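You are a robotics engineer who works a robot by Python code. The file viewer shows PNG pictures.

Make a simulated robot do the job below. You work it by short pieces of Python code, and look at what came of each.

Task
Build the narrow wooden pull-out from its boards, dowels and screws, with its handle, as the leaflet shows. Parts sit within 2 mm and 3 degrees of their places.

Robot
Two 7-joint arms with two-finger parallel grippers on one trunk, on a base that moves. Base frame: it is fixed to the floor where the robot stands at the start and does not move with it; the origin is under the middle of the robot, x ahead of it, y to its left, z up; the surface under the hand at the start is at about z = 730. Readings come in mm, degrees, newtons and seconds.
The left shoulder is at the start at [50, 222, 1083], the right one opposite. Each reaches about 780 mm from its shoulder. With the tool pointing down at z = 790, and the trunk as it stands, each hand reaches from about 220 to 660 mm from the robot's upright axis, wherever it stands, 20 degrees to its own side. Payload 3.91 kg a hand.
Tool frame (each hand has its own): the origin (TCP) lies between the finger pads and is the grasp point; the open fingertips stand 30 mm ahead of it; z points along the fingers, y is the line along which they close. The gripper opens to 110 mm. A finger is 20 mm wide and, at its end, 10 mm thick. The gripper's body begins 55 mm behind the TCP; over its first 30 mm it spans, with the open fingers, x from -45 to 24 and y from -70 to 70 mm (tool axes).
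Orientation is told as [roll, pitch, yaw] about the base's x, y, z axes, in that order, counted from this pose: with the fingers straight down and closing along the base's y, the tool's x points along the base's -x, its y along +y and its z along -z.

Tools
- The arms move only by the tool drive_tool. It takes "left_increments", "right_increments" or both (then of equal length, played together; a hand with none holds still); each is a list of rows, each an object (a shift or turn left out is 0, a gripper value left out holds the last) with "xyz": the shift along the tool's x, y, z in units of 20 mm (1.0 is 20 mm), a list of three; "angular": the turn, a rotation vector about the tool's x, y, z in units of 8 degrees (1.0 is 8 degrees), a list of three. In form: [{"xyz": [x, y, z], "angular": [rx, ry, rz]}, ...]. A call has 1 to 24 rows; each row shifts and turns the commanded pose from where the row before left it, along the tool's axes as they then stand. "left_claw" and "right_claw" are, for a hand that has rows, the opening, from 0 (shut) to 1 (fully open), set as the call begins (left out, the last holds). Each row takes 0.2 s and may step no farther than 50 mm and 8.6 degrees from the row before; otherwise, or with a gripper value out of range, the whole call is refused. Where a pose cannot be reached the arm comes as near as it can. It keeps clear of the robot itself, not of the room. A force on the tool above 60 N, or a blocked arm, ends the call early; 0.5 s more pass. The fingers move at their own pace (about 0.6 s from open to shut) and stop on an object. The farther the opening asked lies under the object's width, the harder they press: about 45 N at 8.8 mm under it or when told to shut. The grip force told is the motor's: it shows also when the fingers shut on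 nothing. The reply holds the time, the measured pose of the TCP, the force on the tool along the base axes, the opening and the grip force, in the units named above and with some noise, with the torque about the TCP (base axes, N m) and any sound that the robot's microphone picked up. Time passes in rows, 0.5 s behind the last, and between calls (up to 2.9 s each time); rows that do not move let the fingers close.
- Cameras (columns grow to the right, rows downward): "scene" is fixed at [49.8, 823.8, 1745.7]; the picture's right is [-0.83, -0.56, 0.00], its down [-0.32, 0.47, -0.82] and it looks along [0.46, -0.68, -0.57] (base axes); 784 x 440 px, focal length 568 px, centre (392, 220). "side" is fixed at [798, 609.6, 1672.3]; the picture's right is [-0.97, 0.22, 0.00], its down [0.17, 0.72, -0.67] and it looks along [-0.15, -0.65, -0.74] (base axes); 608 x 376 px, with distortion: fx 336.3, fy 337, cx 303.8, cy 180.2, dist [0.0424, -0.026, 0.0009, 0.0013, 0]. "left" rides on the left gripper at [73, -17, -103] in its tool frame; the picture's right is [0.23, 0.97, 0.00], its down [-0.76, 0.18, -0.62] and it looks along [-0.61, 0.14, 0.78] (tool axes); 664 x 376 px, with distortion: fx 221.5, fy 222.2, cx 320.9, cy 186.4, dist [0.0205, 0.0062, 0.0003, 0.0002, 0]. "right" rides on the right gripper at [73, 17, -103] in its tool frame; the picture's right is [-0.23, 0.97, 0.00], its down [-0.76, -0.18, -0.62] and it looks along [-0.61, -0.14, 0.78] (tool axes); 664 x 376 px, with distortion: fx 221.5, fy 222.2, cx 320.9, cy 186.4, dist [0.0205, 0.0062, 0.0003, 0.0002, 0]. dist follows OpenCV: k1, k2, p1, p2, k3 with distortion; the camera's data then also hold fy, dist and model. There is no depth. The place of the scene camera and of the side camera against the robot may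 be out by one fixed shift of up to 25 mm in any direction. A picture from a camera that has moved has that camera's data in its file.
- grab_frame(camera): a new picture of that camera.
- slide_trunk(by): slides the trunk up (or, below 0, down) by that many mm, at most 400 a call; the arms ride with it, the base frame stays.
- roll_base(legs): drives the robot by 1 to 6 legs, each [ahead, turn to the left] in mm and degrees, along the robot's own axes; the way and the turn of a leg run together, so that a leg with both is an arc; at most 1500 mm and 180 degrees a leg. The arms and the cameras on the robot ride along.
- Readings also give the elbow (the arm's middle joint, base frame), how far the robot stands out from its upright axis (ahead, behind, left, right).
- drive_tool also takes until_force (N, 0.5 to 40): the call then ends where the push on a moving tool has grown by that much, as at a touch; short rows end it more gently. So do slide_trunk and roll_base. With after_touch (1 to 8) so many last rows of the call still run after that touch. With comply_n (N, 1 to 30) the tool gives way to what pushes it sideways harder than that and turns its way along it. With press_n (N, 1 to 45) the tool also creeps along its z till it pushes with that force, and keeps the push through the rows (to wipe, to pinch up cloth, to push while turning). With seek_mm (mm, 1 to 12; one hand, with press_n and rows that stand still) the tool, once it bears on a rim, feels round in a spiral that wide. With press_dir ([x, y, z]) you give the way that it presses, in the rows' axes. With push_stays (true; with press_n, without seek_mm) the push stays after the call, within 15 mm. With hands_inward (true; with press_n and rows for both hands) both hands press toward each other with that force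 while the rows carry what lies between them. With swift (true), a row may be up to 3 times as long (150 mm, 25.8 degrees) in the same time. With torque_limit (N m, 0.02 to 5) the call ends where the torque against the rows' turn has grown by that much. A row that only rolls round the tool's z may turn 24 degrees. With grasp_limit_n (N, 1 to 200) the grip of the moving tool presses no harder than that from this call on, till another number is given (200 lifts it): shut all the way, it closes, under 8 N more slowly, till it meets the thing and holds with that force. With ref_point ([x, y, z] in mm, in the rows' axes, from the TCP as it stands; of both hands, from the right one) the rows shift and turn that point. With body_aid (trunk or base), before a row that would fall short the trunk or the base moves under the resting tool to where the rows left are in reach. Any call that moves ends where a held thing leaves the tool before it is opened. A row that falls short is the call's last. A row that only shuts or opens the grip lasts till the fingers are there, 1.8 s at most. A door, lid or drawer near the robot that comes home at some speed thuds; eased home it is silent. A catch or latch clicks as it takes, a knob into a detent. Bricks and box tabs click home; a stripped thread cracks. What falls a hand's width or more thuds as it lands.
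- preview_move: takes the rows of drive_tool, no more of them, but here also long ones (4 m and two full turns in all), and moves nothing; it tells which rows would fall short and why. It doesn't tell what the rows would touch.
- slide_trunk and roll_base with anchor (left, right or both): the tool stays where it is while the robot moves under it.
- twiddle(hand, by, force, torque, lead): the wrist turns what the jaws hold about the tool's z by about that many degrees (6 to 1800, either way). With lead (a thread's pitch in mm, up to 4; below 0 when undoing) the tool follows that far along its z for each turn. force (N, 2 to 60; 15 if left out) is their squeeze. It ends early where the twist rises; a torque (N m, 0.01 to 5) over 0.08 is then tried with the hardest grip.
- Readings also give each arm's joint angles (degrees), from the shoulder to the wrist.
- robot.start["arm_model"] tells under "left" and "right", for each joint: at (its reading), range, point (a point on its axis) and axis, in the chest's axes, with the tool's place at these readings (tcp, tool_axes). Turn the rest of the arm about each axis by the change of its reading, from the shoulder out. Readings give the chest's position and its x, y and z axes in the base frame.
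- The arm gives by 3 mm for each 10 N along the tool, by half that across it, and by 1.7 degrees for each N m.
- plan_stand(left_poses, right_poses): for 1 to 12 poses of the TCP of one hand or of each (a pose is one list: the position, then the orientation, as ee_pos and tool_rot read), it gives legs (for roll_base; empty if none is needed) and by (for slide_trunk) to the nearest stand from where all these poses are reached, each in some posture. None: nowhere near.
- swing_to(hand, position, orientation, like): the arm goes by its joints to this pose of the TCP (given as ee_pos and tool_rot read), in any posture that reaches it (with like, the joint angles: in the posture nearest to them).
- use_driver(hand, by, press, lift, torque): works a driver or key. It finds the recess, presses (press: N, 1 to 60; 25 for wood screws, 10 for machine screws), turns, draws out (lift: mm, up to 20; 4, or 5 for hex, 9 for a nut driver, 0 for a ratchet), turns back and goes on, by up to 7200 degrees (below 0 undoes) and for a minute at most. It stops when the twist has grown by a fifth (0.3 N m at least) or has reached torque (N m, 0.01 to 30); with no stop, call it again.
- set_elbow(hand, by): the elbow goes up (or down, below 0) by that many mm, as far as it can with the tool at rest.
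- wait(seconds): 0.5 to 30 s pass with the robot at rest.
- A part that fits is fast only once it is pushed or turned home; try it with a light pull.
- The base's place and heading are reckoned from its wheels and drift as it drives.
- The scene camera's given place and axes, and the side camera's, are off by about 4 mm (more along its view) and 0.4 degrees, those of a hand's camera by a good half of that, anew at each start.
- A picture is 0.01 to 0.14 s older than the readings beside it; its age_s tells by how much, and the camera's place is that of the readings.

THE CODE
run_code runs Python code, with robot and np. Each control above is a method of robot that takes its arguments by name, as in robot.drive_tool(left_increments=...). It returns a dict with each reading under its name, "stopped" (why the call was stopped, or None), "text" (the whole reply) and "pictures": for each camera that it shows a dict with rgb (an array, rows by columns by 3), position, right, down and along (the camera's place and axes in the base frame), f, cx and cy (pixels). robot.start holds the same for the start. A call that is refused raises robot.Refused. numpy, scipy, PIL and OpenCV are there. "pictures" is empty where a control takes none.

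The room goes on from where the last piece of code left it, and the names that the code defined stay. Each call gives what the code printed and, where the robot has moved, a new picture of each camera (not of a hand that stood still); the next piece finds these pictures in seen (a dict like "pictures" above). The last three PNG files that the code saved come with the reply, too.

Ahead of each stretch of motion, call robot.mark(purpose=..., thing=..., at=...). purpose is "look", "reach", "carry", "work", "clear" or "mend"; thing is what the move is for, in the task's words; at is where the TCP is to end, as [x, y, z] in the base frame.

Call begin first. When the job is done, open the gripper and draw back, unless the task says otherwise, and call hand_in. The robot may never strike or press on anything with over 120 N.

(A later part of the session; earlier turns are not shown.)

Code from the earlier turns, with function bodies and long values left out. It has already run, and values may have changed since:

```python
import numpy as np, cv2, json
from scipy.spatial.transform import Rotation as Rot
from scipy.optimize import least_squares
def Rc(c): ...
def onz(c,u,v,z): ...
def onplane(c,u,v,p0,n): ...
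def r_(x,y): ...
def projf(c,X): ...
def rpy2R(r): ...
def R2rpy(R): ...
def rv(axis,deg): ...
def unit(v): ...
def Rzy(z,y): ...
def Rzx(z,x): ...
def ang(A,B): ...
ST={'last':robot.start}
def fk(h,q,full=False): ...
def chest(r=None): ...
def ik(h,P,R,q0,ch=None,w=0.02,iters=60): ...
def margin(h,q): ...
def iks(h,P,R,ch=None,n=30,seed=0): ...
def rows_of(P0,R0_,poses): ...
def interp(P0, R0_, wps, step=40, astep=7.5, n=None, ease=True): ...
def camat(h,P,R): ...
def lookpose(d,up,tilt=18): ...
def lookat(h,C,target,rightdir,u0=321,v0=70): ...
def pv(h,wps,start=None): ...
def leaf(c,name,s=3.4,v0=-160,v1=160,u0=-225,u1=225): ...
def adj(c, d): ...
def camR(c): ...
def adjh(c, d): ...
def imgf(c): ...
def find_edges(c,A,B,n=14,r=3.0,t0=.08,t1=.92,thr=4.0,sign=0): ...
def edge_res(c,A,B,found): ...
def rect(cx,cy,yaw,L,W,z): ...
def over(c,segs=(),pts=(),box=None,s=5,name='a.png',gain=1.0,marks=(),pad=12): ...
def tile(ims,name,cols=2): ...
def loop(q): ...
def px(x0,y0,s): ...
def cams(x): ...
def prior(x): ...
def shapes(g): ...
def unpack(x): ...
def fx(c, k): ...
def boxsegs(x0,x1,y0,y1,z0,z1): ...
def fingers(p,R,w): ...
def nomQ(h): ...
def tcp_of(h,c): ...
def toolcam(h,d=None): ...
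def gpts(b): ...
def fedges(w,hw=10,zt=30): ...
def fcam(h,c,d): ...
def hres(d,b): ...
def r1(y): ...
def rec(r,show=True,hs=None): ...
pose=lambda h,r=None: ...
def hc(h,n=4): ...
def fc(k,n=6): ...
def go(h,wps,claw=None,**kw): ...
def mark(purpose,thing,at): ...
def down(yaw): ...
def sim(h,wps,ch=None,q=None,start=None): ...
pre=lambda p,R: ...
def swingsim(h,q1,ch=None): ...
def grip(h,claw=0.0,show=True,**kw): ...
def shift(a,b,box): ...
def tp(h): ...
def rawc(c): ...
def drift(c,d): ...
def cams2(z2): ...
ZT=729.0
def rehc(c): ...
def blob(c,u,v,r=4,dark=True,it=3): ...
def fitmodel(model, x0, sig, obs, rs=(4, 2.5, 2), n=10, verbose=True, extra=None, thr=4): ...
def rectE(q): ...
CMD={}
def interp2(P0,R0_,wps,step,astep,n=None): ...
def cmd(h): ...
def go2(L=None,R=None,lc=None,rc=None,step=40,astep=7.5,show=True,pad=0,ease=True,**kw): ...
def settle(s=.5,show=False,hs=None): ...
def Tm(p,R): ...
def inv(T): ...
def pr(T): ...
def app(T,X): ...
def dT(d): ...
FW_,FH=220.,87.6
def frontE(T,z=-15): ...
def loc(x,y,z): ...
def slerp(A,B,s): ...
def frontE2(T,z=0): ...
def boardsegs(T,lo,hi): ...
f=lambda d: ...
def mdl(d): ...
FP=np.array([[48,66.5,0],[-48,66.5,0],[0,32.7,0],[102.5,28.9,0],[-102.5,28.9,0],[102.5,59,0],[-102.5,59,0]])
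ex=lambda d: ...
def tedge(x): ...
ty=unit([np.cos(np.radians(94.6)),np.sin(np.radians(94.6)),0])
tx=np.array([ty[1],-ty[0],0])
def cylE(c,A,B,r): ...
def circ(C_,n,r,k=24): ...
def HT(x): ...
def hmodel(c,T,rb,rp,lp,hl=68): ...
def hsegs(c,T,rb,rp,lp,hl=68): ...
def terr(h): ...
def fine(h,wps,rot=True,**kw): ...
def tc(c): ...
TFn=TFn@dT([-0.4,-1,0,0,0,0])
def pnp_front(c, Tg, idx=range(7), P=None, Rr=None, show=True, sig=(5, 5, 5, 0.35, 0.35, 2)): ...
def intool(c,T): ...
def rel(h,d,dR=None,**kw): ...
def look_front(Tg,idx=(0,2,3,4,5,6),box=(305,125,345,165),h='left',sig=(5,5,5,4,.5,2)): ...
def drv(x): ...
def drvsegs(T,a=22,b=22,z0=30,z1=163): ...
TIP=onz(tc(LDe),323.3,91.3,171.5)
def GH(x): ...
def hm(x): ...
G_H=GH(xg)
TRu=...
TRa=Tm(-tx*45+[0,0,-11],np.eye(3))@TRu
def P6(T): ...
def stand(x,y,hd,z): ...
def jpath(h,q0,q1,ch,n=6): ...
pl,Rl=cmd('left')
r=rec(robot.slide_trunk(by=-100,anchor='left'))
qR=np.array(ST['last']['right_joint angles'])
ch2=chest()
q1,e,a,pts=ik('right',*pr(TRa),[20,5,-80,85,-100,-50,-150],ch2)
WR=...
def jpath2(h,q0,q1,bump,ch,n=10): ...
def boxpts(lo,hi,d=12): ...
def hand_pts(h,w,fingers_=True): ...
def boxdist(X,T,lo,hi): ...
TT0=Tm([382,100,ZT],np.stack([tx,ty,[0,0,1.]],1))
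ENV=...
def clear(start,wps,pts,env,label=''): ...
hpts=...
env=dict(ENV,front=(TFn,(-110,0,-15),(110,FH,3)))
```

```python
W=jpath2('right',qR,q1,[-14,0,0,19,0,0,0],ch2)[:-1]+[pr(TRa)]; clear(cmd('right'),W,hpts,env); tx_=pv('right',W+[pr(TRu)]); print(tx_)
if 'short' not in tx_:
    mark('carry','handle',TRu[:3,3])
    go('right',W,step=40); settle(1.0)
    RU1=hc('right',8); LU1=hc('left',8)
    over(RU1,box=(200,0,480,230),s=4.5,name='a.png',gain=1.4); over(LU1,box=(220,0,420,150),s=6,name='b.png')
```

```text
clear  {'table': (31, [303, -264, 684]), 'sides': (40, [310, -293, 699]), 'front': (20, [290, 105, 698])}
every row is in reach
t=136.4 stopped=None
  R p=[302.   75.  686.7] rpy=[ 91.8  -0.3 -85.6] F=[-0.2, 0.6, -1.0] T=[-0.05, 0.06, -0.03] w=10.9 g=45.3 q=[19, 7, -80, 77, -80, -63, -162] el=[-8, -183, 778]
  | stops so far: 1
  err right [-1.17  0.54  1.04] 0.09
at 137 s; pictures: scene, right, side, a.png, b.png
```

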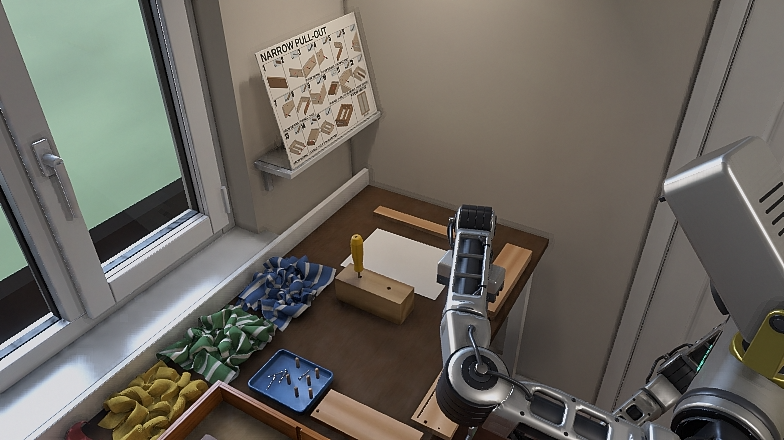

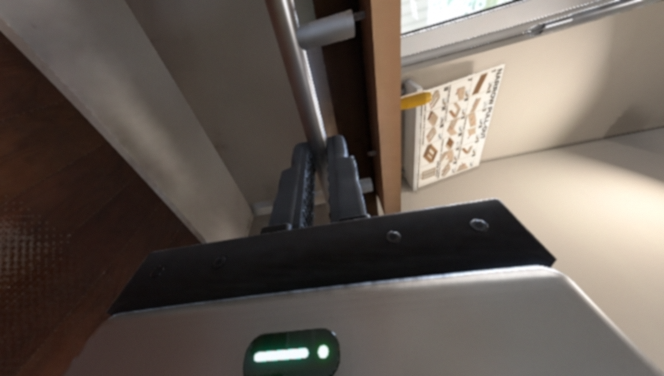

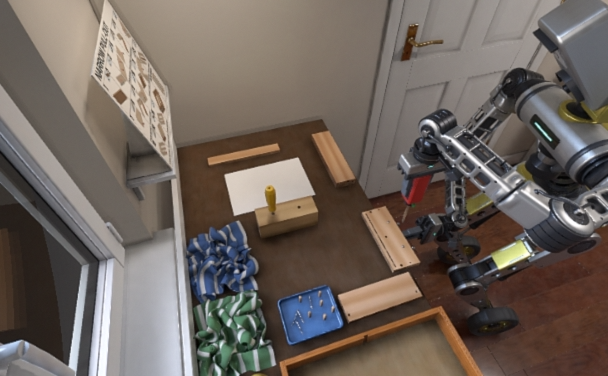

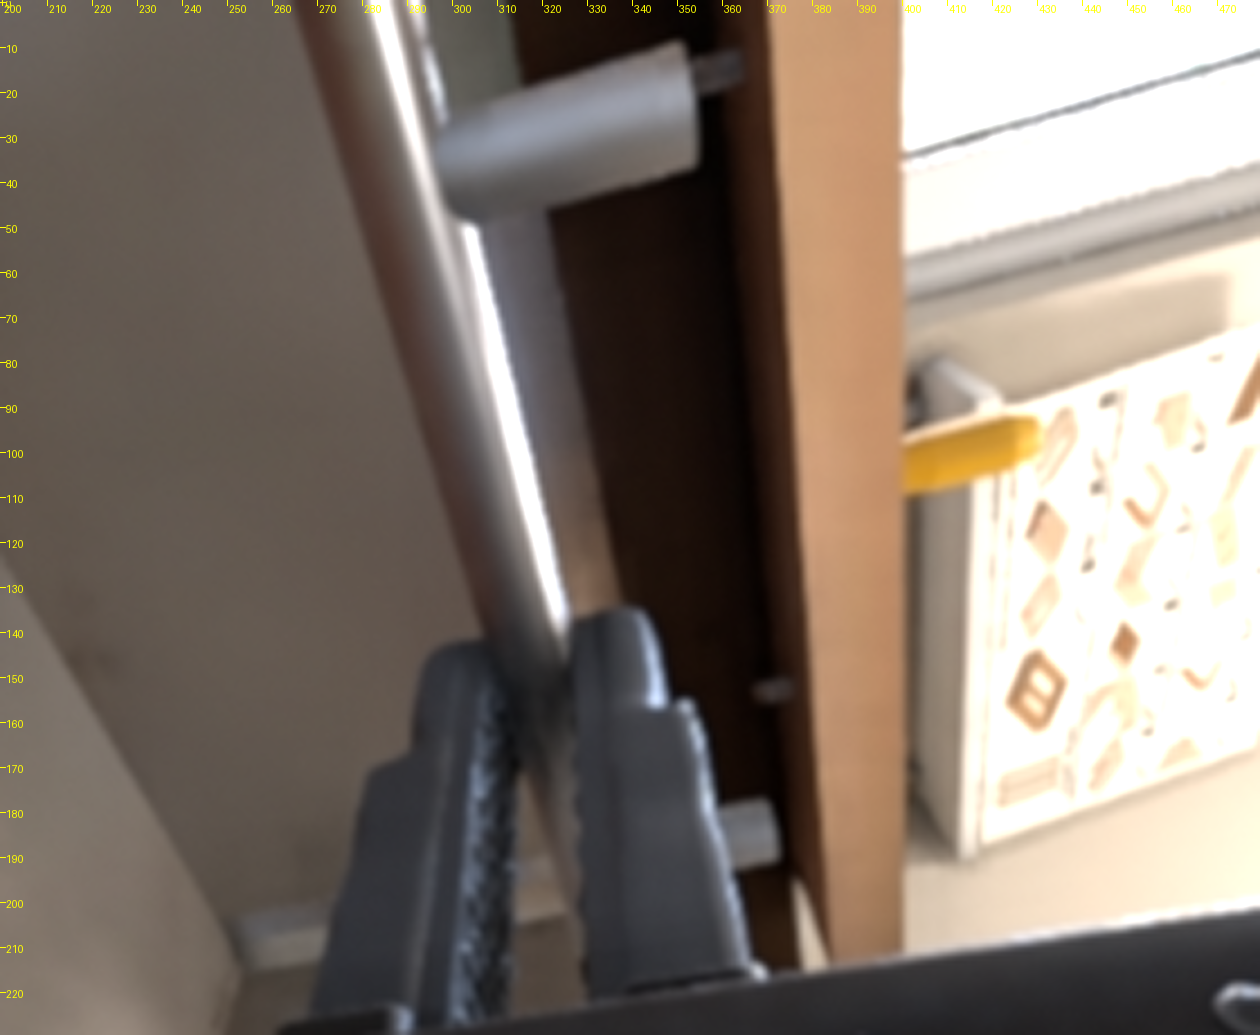

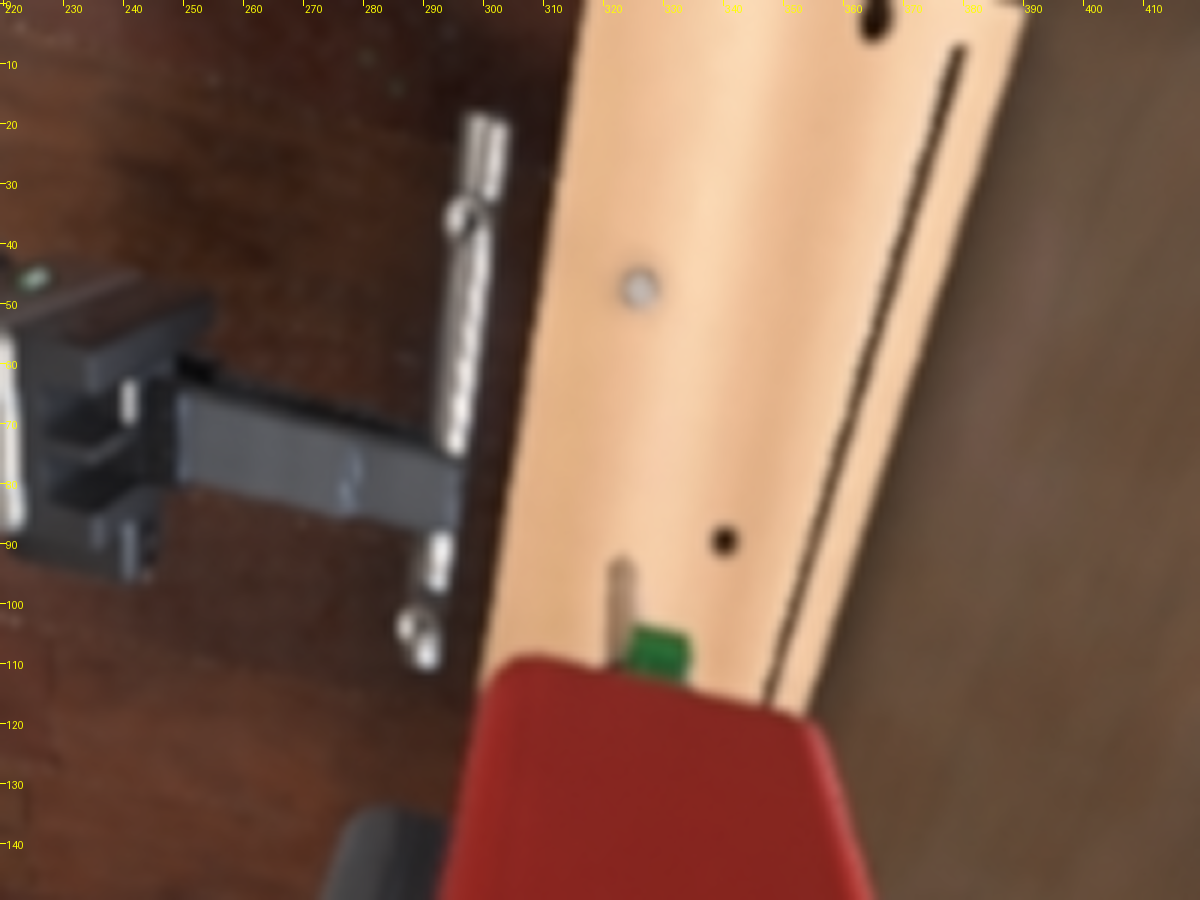

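```python
FP[:2,1]=66.3; FP[3:5,1]=29.05; FP[5:,1]=59.1
def undermodel(t,T,ls):
    E={'e0':tuple(app(T,[[60,FH,0],[-70,FH,0]])),'e1':tuple(app(T,[[60,FH,-15],[-70,FH,-15]]))}
    for k,i in(('n',0),('f',1)):
        A=app(T,FP[i]+[0,0,-15]); B=app(T,FP[i]+[0,0,-ls]); E[k+'0'],E[k+'1']=cylE(t,A,B,2.0)
        v=t['position']-B; v=unit(v-T[:3,2]*(v@T[:3,2])); s=np.cross(T[:3,2],v); E[k+'t']=(B-s*.8,B+s*.8)
    return E
def Lview(c,TFw,THw,obsH=True):
    mF=lambda d:frontE(TFw@dT(d),0)
    ex=lambda d:((projf(c,app(TFw@dT(d),FP[2]))[0]-blob(c,*projf(c,app(TFw,FP[2]))[0],5))/.3)
    xF=fitmodel(mF,np.zeros(6),[4,4,1,.2,.2,1],[(c,0,(.05,.55)),(c,2,(.45,.9))],extra=ex); TFv=TFw@dT(xF)
    return TFv
THw=Tm(*RU1['tcp'])@G_H
TFv=Lview(LU1,TFn,THw)
pm=[blob(LU1,297.3,35.8,2),blob(LU1,289.3,103.7,2)]; print(pm)
for uv in pm+[(297.3,35.8),(289.3,103.7)]: print(app(inv(TFv),onz(LU1,*uv,app(THw,[0,0,30])[2])))
xb_=fitmodel(lambda d:hmodel(LU1,THw@dT([0,d[0],0,0,0,d[1]]),6,5,30),[0,0],[5,2],[(LU1,'b1',(.03,.25)),(LU1,'b1',(.47,.75)),(LU1,'b1',(.88,.97)),(LU1,'b0',(.47,.75)),(LU1,'b0',(.88,.97))],n=6)
D=inv(TFv)@THw@dT([0,xb_[0],0,0,0,xb_[1]]); print('handle in board (L cam)',D[:3,3],np.degrees(Rot.from_matrix(D[:3,:3]).as_rotvec()))
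t=tc(RU1); Tg=intool(RU1,TFn)
f=lambda d:np.r_[((projf(t,app(Tg@dT(d),FP[:2]+[0,0,-17]))-[(362,14),(373.5,152.5)])/[2,.5]).ravel(),d/[5,5,3,.3,.3,.3]]; Tg=Tg@dT(least_squares(f,np.zeros(6)).x)
x=fitmodel(lambda d:undermodel(t,Tg@dT(d),d[6]),[0]*6+[22],[3,3,3,.3,.3,.4,2],[(t,'e0',(.05,.95)),(t,'e1',(.05,.95)),(t,'n0',(.1,.8)),(t,'n1',(.1,.8)),(t,'f0',(.2,.8)),(t,'f1',(.2,.8)),(t,'ft',(0,1))],rs=(3,2,1.5),thr=1.5,n=6)
TU=Tg@dT(x); D=inv(TU)@G_H; print('handle in board (R cam)',D[:3,3],np.degrees(Rot.from_matrix(D[:3,:3]).as_rotvec()),app(D,[[48,0,30],[-48,0,30]]))
E=undermodel(t,TU,x[6]); tile([over(t,[np.array(v) for v in E.values()]+hsegs(t,G_H,6,5,30),box=b,s=10,name=None,gain=2.2) for b in((340,0,405,45),(345,140,410,200))],'a.png')
```

```text
fit [-0.32  6.02  1.    0.   -0.03 -0.1 ] [(0, 10, -0.14, 0.07), (2, 10, -0.12, 0.08)]
[array([297.98,  36.87]), array([289.73, 104.19])]
[ 48.49 106.85 -27.95]
[-47.48 106.78 -28.31]
[ 49.51 107.97 -27.95]
[-46.84 107.6  -28.31]
fit [ 4.13 -0.96] [('b1', 4, -0.03, 0.33), ('b1', 4, 1.11, 0.37), ('b1', 6, 0.77, 0.26), ('b0', 6, -0.41, 0.1), ('b0', 6, -0.88, 0.08)]
handle in board (L cam) [ -0.38 108.22 -58.13] [-0.02 -0.05 -0.76]
fit [-0.27 -0.39 -0.7  -0.06 -0.11  0.09 21.75] [('e0', 5, -0.22, 0.13), ('e1', 5, 0.24, 0.14), ('n0', 6, -0.07, 0.22), ('n1', 6, 0.05, 0.13), ('f0', 6, 0.09, 0.04), ('f1', 6, -0.04, 0.08), ('ft', 6, -0.0, 0.07)]
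handle in board (R cam) [  0.44 107.71 -57.5 ] [0.03 0.07 0.01] [[ 48.48 107.71 -27.56]
 [-47.52 107.69 -27.44]]
at 137 s; pictures: a.png
```

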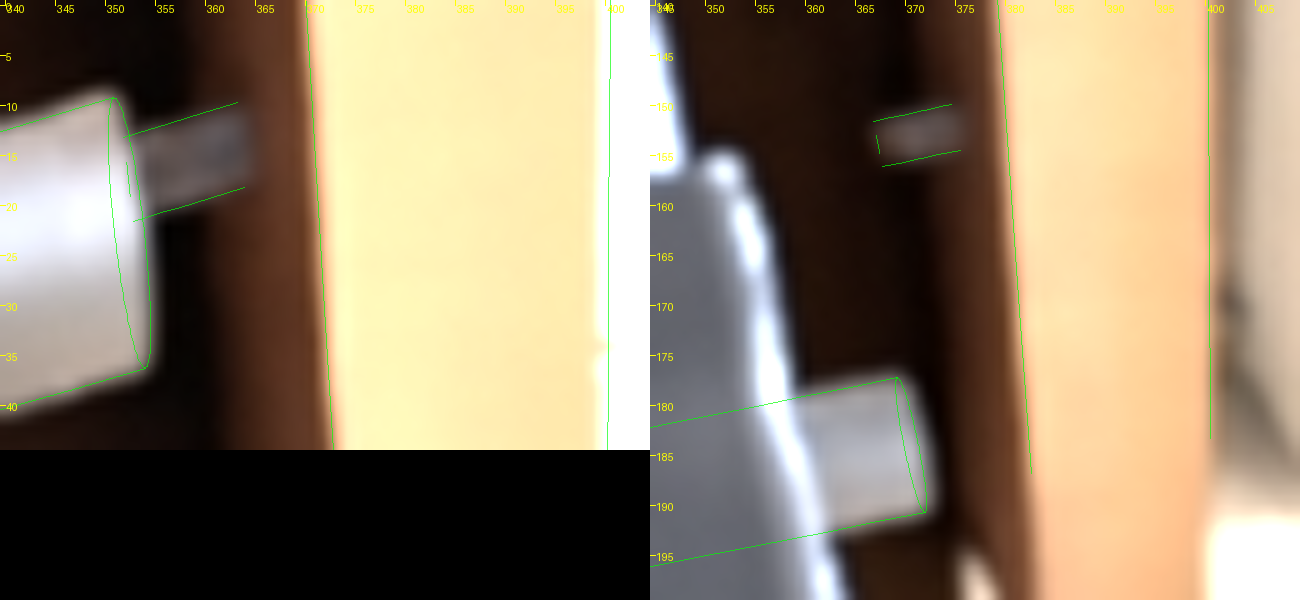

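```python
def Tcmd(h): return Tm(*cmd(h))
want=Tm([0,66.3,-23.5-30],np.eye(3))     # handle in board frame
dR_=TU@want@inv(G_H)                      # new right tool pose in the present one
Tl=intool(LU1,TFv); dL=app(Tl,FP[1]+[0,0,22])-TIP
TRn=Tcmd('right')@dR_; pl,Rl=cmd('left')
mark('carry','handle',TRn[:3,3])
go2(L=[(pl+Rl@dL,Rl)],R=[pr(TRn)],step=18); settle(1.0)
RU2=hc('right',8); LU2=hc('left',8); t=tc(RU2); Tg=inv(dR_)@TU
def fitunder(t,Tg,show=True):
    x=fitmodel(lambda d:undermodel(t,Tg@dT(d),d[6]),[0]*6+[21.8],[2,2,2,.3,.3,.12,.4],[(t,'e0',(.1,.7)),(t,'e1',(.1,.7)),(t,'n0',(.15,.85)),(t,'n1',(.15,.85)),(t,'f0',(.2,.8)),(t,'f1',(.2,.8))],rs=(3,2,1.5),thr=1.5,n=6)
    T=Tg@dT(x); D=inv(T)@G_H; print('posts in board',app(D,[[48,0,30],[-48,0,30]]).round(2).tolist())
    E=undermodel(t,T,x[6]); tile([over(t,[np.array(v) for v in E.values()]+hsegs(t,G_H,6,5,30),box=b,s=10,name=None,gain=2.2) for b in((335,0,400,45),(350,160,415,205))],'a.png'); return T
TU2=fitunder(t,Tg); over(LU2,box=(270,0,400,130),s=6,name='b.png')
```

```text
t=139.1 stopped=None
  L p=[368.2  46.1 938.1] rpy=[ -0.1  -0.1 -86.2] F=[0.0, 0.2, -4.0] T=[0.01, -0.02, 0.0] w=41.7 g=44.8 q=[97, 16, -87, 77, 96, -97, -17] el=[249, 305, 1092]
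  R p=[342.4  76.9 691.7] rpy=[ 91.7  -0.3 -85.6] F=[-0.1, 0.1, -0.7] T=[-0.04, 0.07, 0.02] w=10.9 g=45.0 q=[23, 4, -78, 70, -78, -59, -160] el=[17, -171, 784]
  | stops so far: 1
  err left [0.31 0.48 0.87] 0.1
  err right [-0.25  1.53 -0.13] 0.2
fit [ 0.21 -0.31  0.45 -0.05  0.02 -0.01 21.8 ] [('e0', 6, -0.19, 0.26), ('e1', 6, 0.18, 0.22), ('n0', 6, -0.32, 0.13), ('n1', 6, 0.33, 0.12), ('f0', 6, 0.05, 0.05), ('f1', 6, -0.02, 0.04)]
posts in board [[47.79, 66.64, -23.86], [-48.21, 66.62, -23.91]]
at 140 s; pictures: scene, right, left, side, a.png, b.png
```

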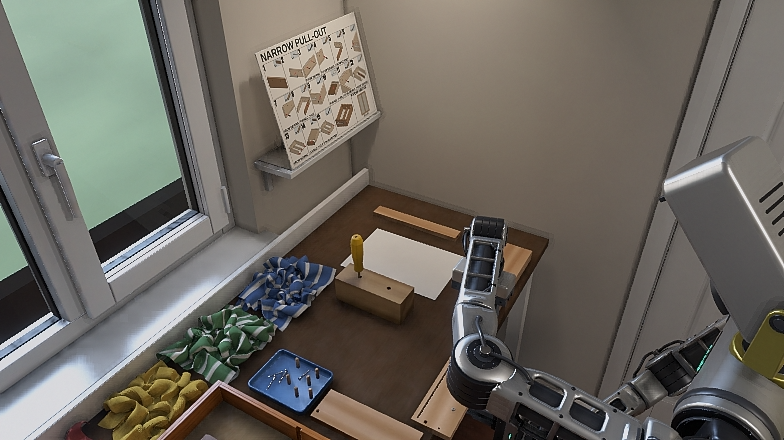

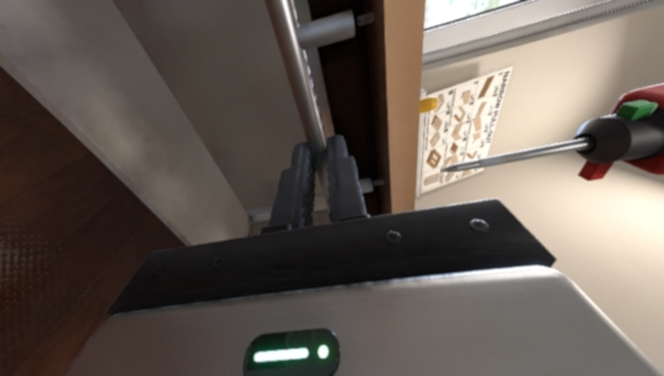

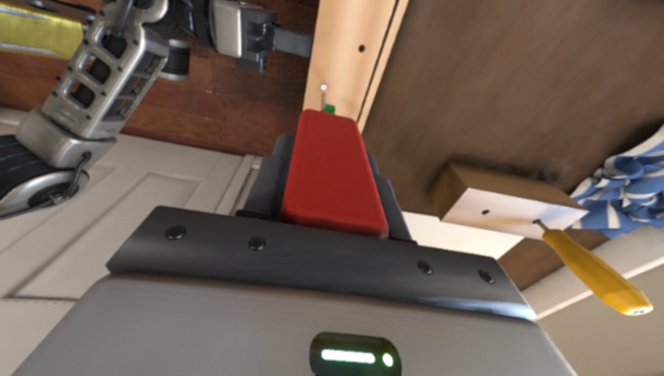

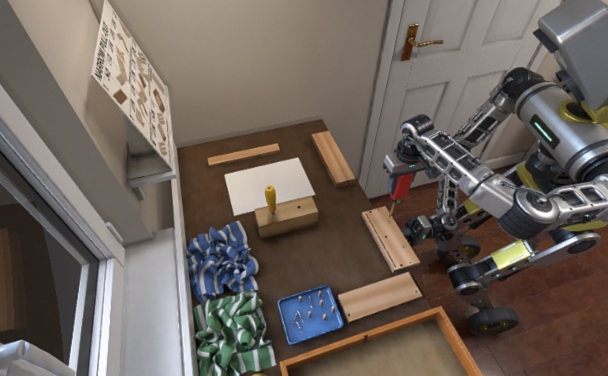

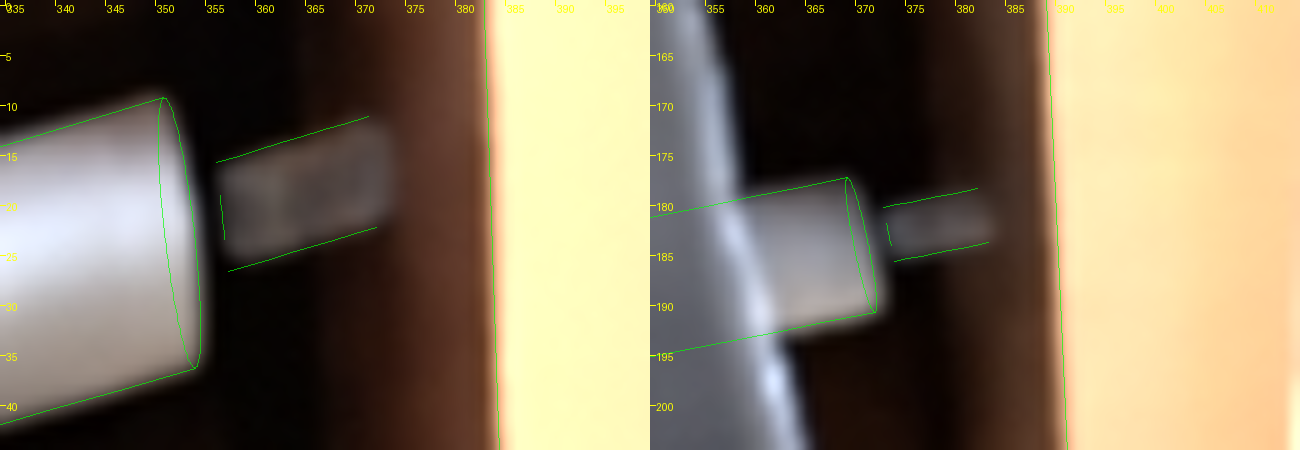

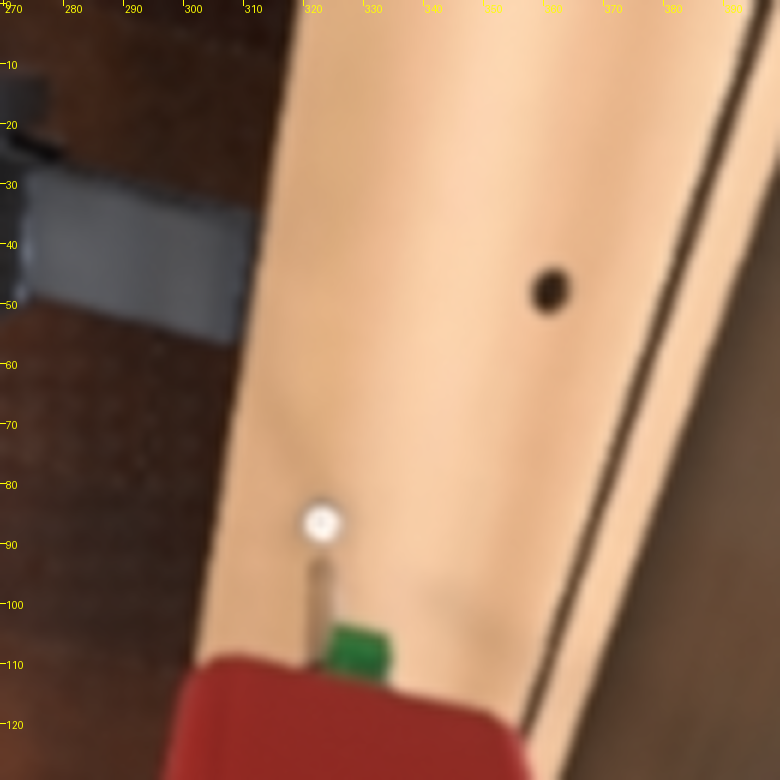

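```python
over(RU2,box=(560,70,664,200),s=9,name='a.png',gain=1.5); over(RU2,box=(410,140,500,190),s=10,name='b.png')
# driver axis as seen from the right camera, in the board's frame
t=tc(RU2); n=TU2[:3,1]; p0=app(TU2,FP[1])
for nm,uv in(('tip',(441.3,170.3)),('shank top',(588,144))): print(nm,app(inv(TU2),onplane(t,*uv,p0,n)))
print('L: head',onz(tc(LU2),*blob(tc(LU2),323,86.5,4,dark=False),171.5+19))
```

```text
tip [-48.74  66.3   25.46]
shank top [-50.8   66.3  113.54]
L: head [  1.27   0.06 190.5 ]
at 140 s; pictures: a.png, b.png
```

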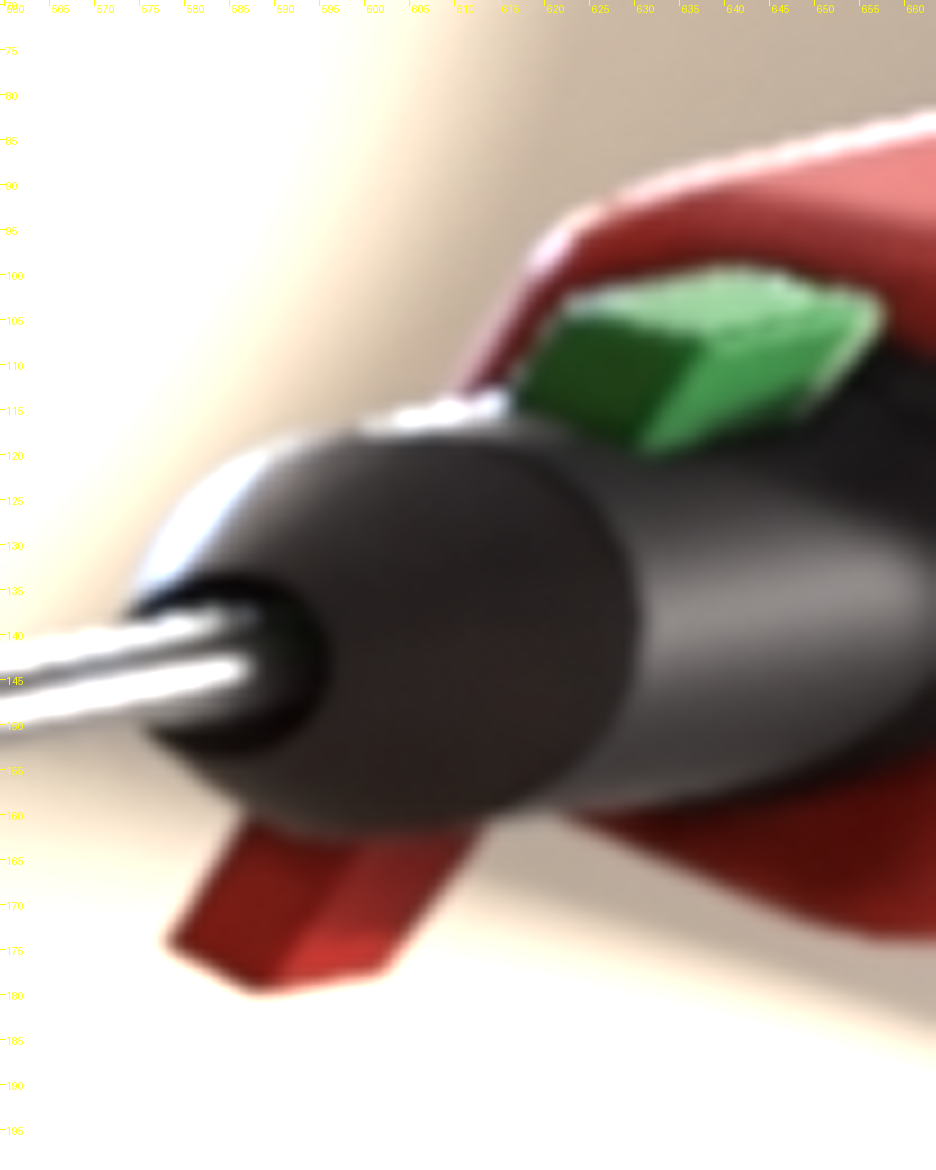

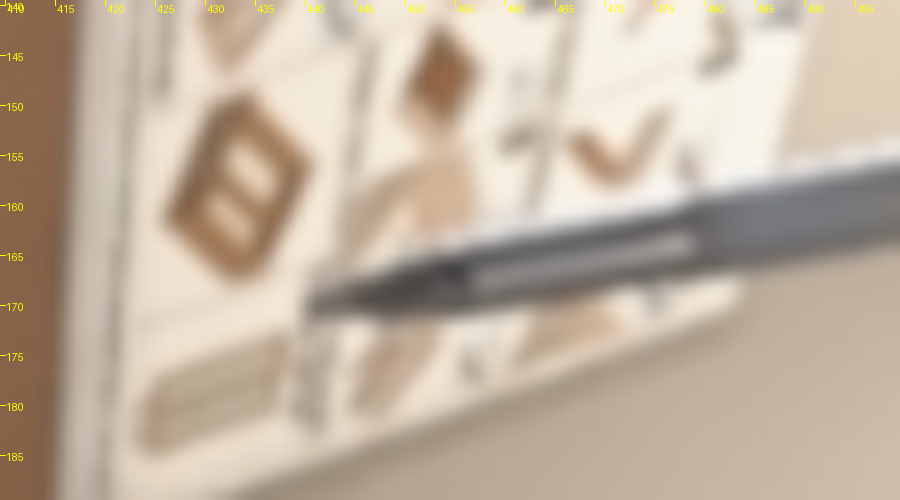

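```python
for nm,uv,dw in(('green near-lower corner',(637,106.5),4),('green far-lower',(622.5,103),-4),('red near-lower',(588,180),4),('red far-lower',(578,174),-4),('tip',(440.3,169.7),0)): print(nm,app(inv(TU2),onplane(t,*uv,p0+n*dw,n)))
d=TU2[:3,:3]@np.array([0.2,-0.3,8.7])
mark('work','handle',cmd('right')[0]+[0,0,8.7])
rel('right',d,step=3); settle(1.0,True,['right']); RU3=hc('right',8); LU3=hc('left',8); t=tc(RU3)
TU3=Tm(-d,np.eye(3))@TU2; E=undermodel(t,TU3,15.1)
tile([over(t,[np.array(v) for k,v in E.items() if k[0]=='e']+hsegs(t,G_H,6,5,30),box=b,s=8,name=None,gain=1.8) for b in((330,0,420,50),(350,150,440,205))]+[over(LU3,box=(300,65,350,115),s=9,name=None)],'a.png',3)
```

```text
green near-lower corner [-27.6   70.3  121.44]
green far-lower [-28.61  62.3  123.09]
red near-lower [-79.71  70.3  122.9 ]
red far-lower [-80.56  62.3  124.03]
tip [-48.02  66.3   24.72]
t=141.2 stopped=None
  R p=[342.1  79.3 699.3] rpy=[ 91.6  -0.2 -85.6] F=[-0.1, 0.7, -1.5] T=[0.01, 0.04, -0.01] w=10.9 g=45.0 q=[23, 4, -77, 73, -77, -59, -162] el=[14, -169, 784]
  | stops so far: 1
  err right [ 0.4  -0.62  0.9 ] 0.27
t=142.2 stopped=None
  R p=[342.2  79.2 699.3] rpy=[ 91.6  -0.2 -85.6] F=[-0.4, -0.2, -1.0] T=[0.0, 0.05, 0.0] w=10.9 g=44.9 q=[23, 4, -77, 73, -77, -59, -162] el=[14, -169, 784]
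  | stops so far: 1
at 142 s; pictures: scene, right, side
```

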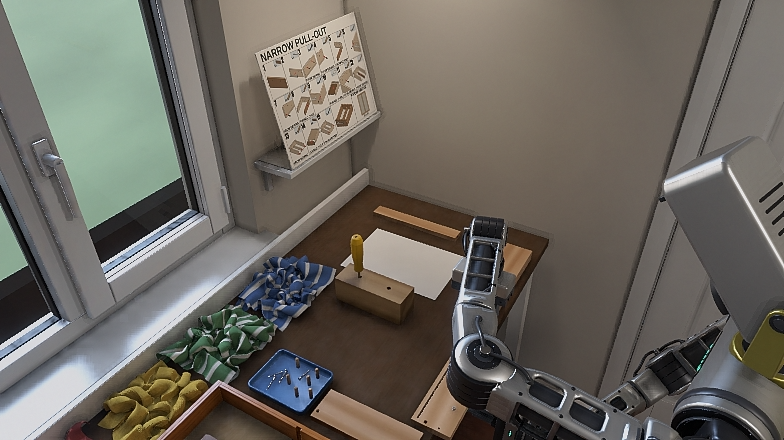

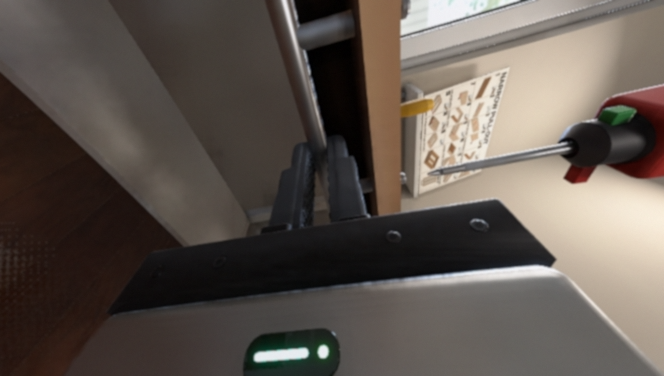

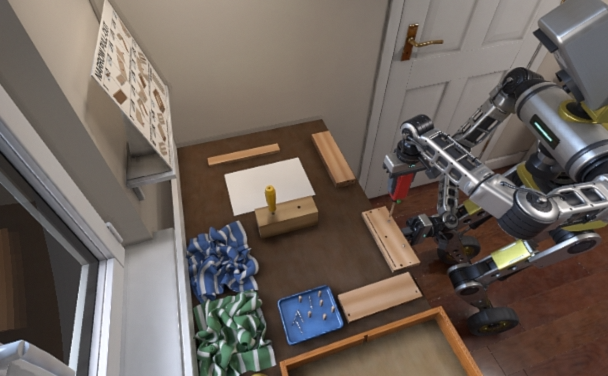

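View /workdir/runs/start0/a.png

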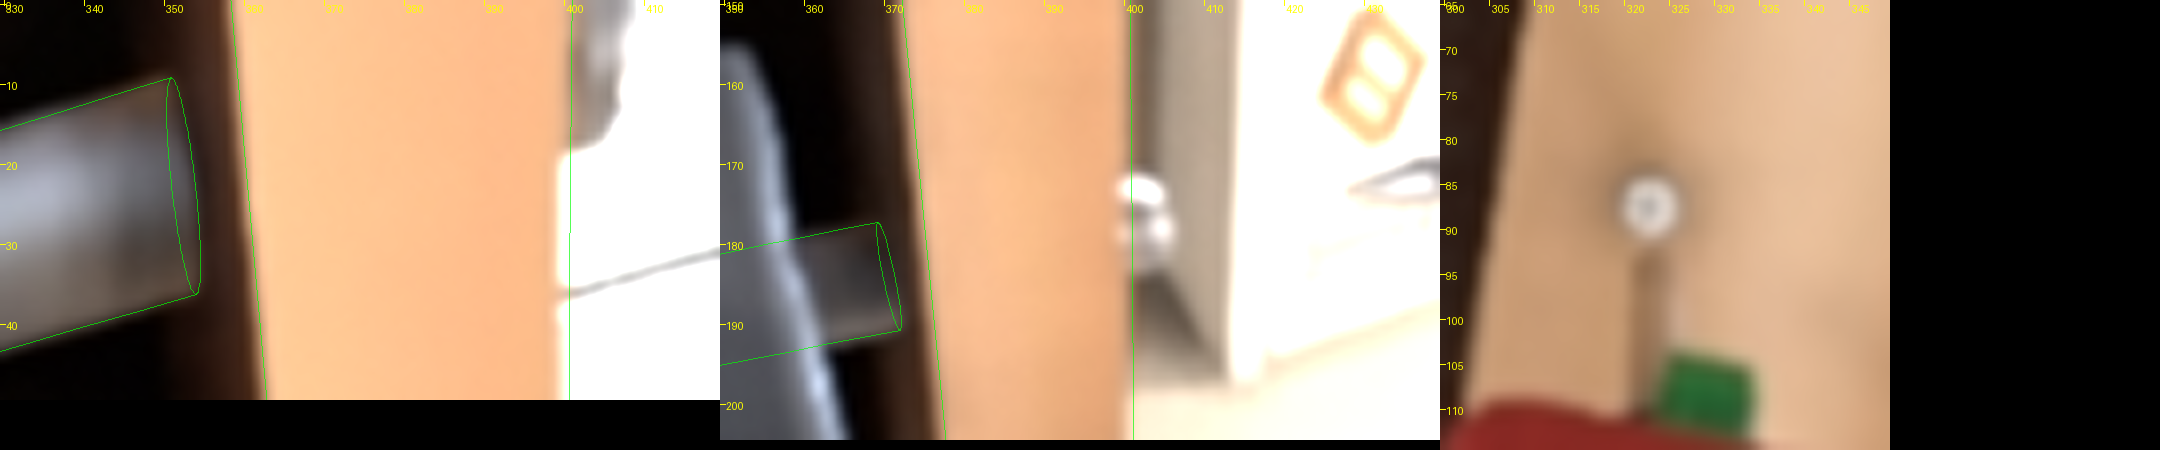

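```python
t=tc(RU3); n=TU3[:3,1]; p0=app(TU3,FP[1])
for nm,uv in(('far head top',(405.8,177.5)),('near head top',(408,6)),('tip',(427.8,173.2))): print(nm,app(inv(TU3),onplane(t,*uv,p0,n)))
```

```text
far head top [-48.45  66.3    9.84]
near head top [48.1  66.3   9.54]
tip [-48.49  66.3   24.96]
at 142 s; pictures: none, as the robot has not moved
```

```python
pl,Rl=cmd('left'); pr_,Rr_=cmd('right')
mark('work','handle screw',pl+[0,0,-20])
go2(L=[(pl+[0,0,-7.5],Rl)],R=[(pr_+[0,0,1.5],Rr_)],step=5,show=False)
r=rec(robot.use_driver(hand='left',by=5400,press=11)); CMD.pop('left',None)
RU4=hc('right',6); LU4=hc('left',6)
tile([over(RU4,box=(320,0,480,215),s=4,name=None,gain=1.4),over(LU4,box=(280,20,400,130),s=7,name=None)],'a.png')
```

```text
Traceback (most recent call last):
  File "code87", line 5, in <module>
    r=rec(robot.use_driver(hand='left',by=5400,press=11)); CMD.pop('left',None)
          ~~~~~~~~~~~~~~~~^^^^^^^^^^^^^^^^^^^^^^^^^^^^^^
Refused: null is not a number from 0 to 20
at 144 s; pictures: scene, left, side
```

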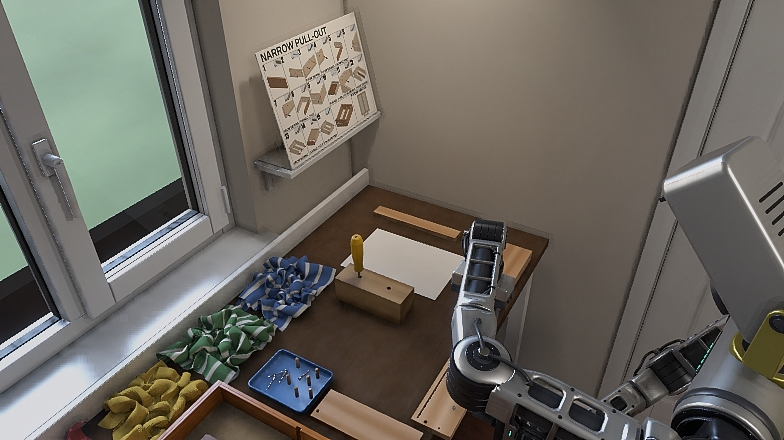

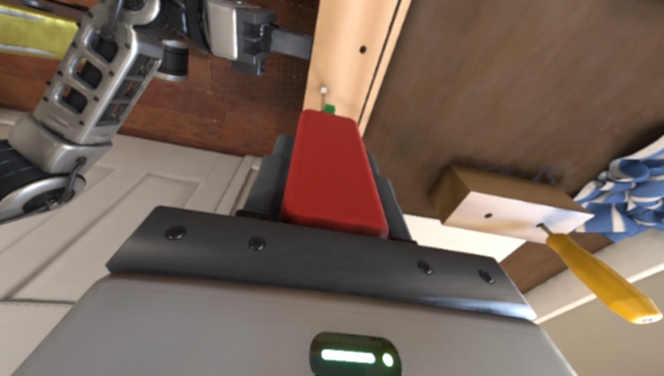

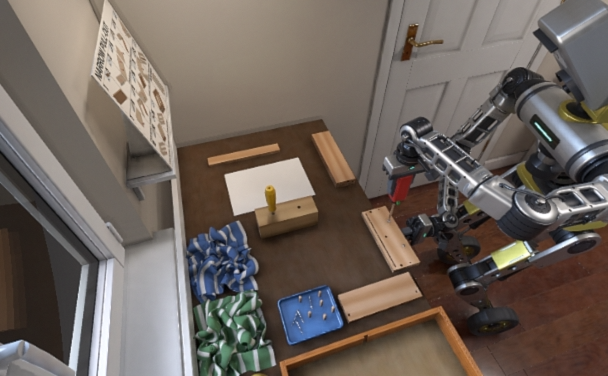

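```python
r=rec(robot.use_driver(hand='left',by=5400,press=11,lift=4)); CMD.pop('left',None)
RU4=hc('right',6); LU4=hc('left',6)
tile([over(RU4,box=(320,0,480,215),s=4,name=None,gain=1.4),over(LU4,box=(280,20,400,130),s=7,name=None)],'a.png')
```

```text
t=173.1 stopped=it turns freely and follows no thread
  L p=[371.   48.6 916.3] rpy=[ -0.6  -0.9 -85.4] F=[-0.7, 0.8, -3.4] T=[0.07, 0.04, 0.02] w=41.7 g=44.8 q=[94, 17, -86, 78, 94, -95, -16] el=[251, 310, 1077]
  R p=[342.4  79.8 701.3] rpy=[ 91.6  -0.3 -85.6] F=[0.0, -0.8, -3.1] T=[-0.03, 0.15, 0.0] w=10.9 g=44.8 q=[23, 4, -77, 73, -76, -59, -163] el=[13, -175, 782]
  | stops so far: 1 | turned: 0.0 | stopped: it turns freely and follows no thread
at 173 s; pictures: scene, left, side, a.png
```

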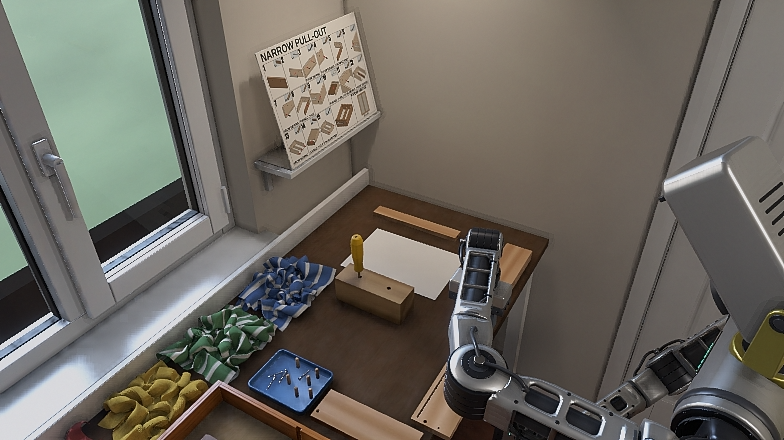

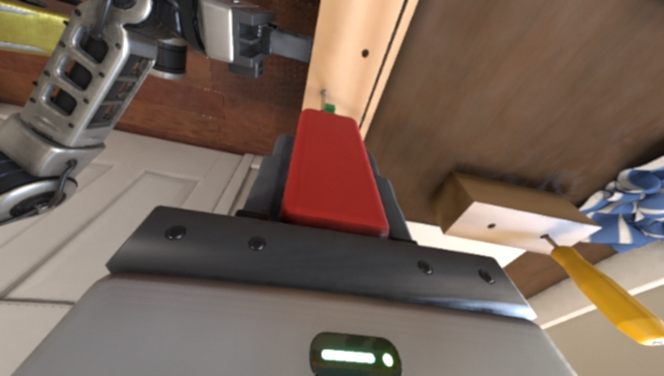

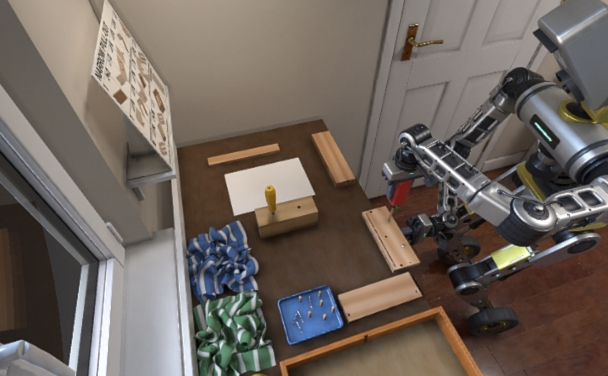

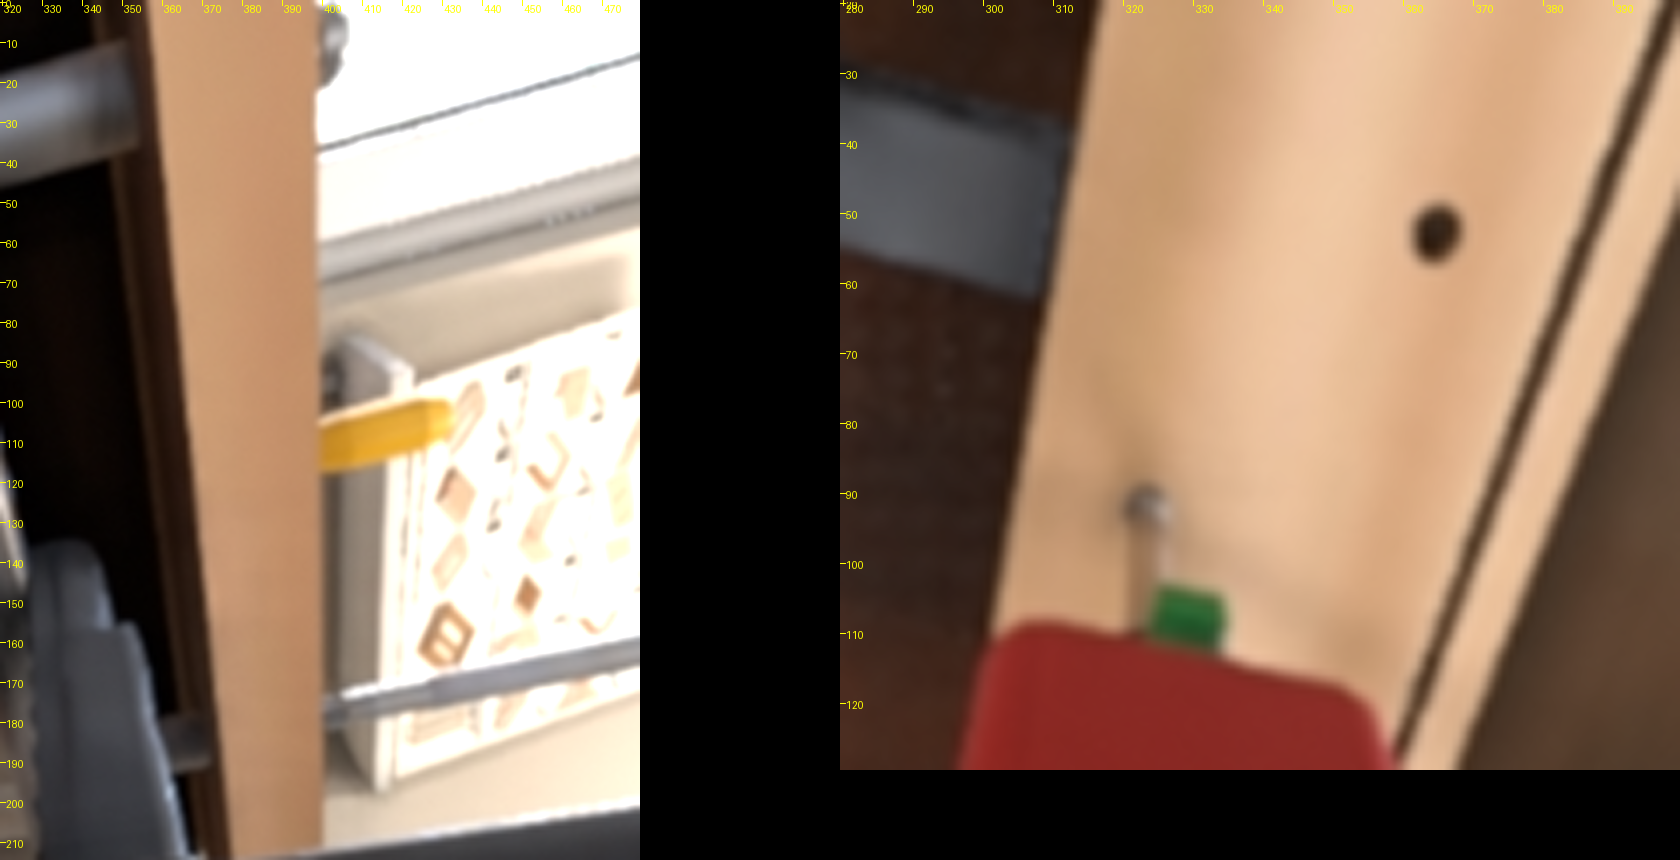

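```python
print(r['text'][-600:])
t=tc(RU2); zt_=app(inv(TU2),onplane(t,480,162.3,app(TU2,FP[1]),TU2[:3,1]))[2]-24.72; print('tip to shoulder mark',zt_)
t=tc(RU4); x=fitmodel(lambda d:undermodel(t,TU3@dT(d),15.1),[0]*6,[.2,.2,2,2,.5,.2],[(t,'e0',(.1,.9)),(t,'e1',(.1,.9))],rs=(3,2),thr=1.5,n=8); TU4=TU3@dT(x)
for nm,uv in(('mark',(427,171.5)),('near head top',(406,6))): print(nm,app(inv(TU4),onplane(t,*uv,app(TU4,FP[1]),TU4[:3,1])))
print(app(inv(TU4)@G_H,[[48,0,30],[-48,0,30]]))
over(t,[np.array(v) for k,v in undermodel(t,TU4,15.1).items() if k[0]=='e']+hsegs(t,G_H,6,5,30),box=(350,155,445,200),s=12,name='a.png',gain=1.8)
print(settle(1.0)['right_mean force'],ST['last']['left_mean force'])
```

```text
, 79.0, 702.3]
right_tool_rot: [91.7, -0.3, -85.6]
right_ft_force: [0.0, -0.8, -3.1]
right_ft_torque: [-0.03, 0.15, 0.0]
right_grip_width: 10.9
right_grasp_force: 44.8
right_joint angles: [23.3, 4.4, -77.0, 73.2, -76.5, -58.7, -162.6]
right_elbow: [13.0, -175.7, 782.2]
trunk travel left (down, up): [-299.0, 184.0]
robot x, y, heading: [-125.6, 74.8, -8.0]
stands out: [554.0, 293.0, 353.0, 293.0]
chest position: [-123.4, 74.8, 1057.0]
chest axes: [[0.9903, -0.1391, -0.0005], [0.1391, 0.9903, -0.0001], [0.0005, 0.0, 1.0]]
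stops so far: 1
turned: 0.0
stopped: it turns freely and follows no thread
tip to shoulder mark 25.741562182546595
fit [ 0.    0.08  0.66 -0.85  0.01  0.  ] [('e0', 8, -0.25, 0.28), ('e1', 8, 0.23, 0.08)]
mark [-46.47  66.3   24.42]
near head top [48.33 66.3   8.94]
[[ 48.    66.48 -14.83]
 [-48.    66.47 -14.9 ]]
[0.18, -0.26, -3.38] [-0.18, 0.26, -3.35]
at 174 s; pictures: scene, side, a.png
```

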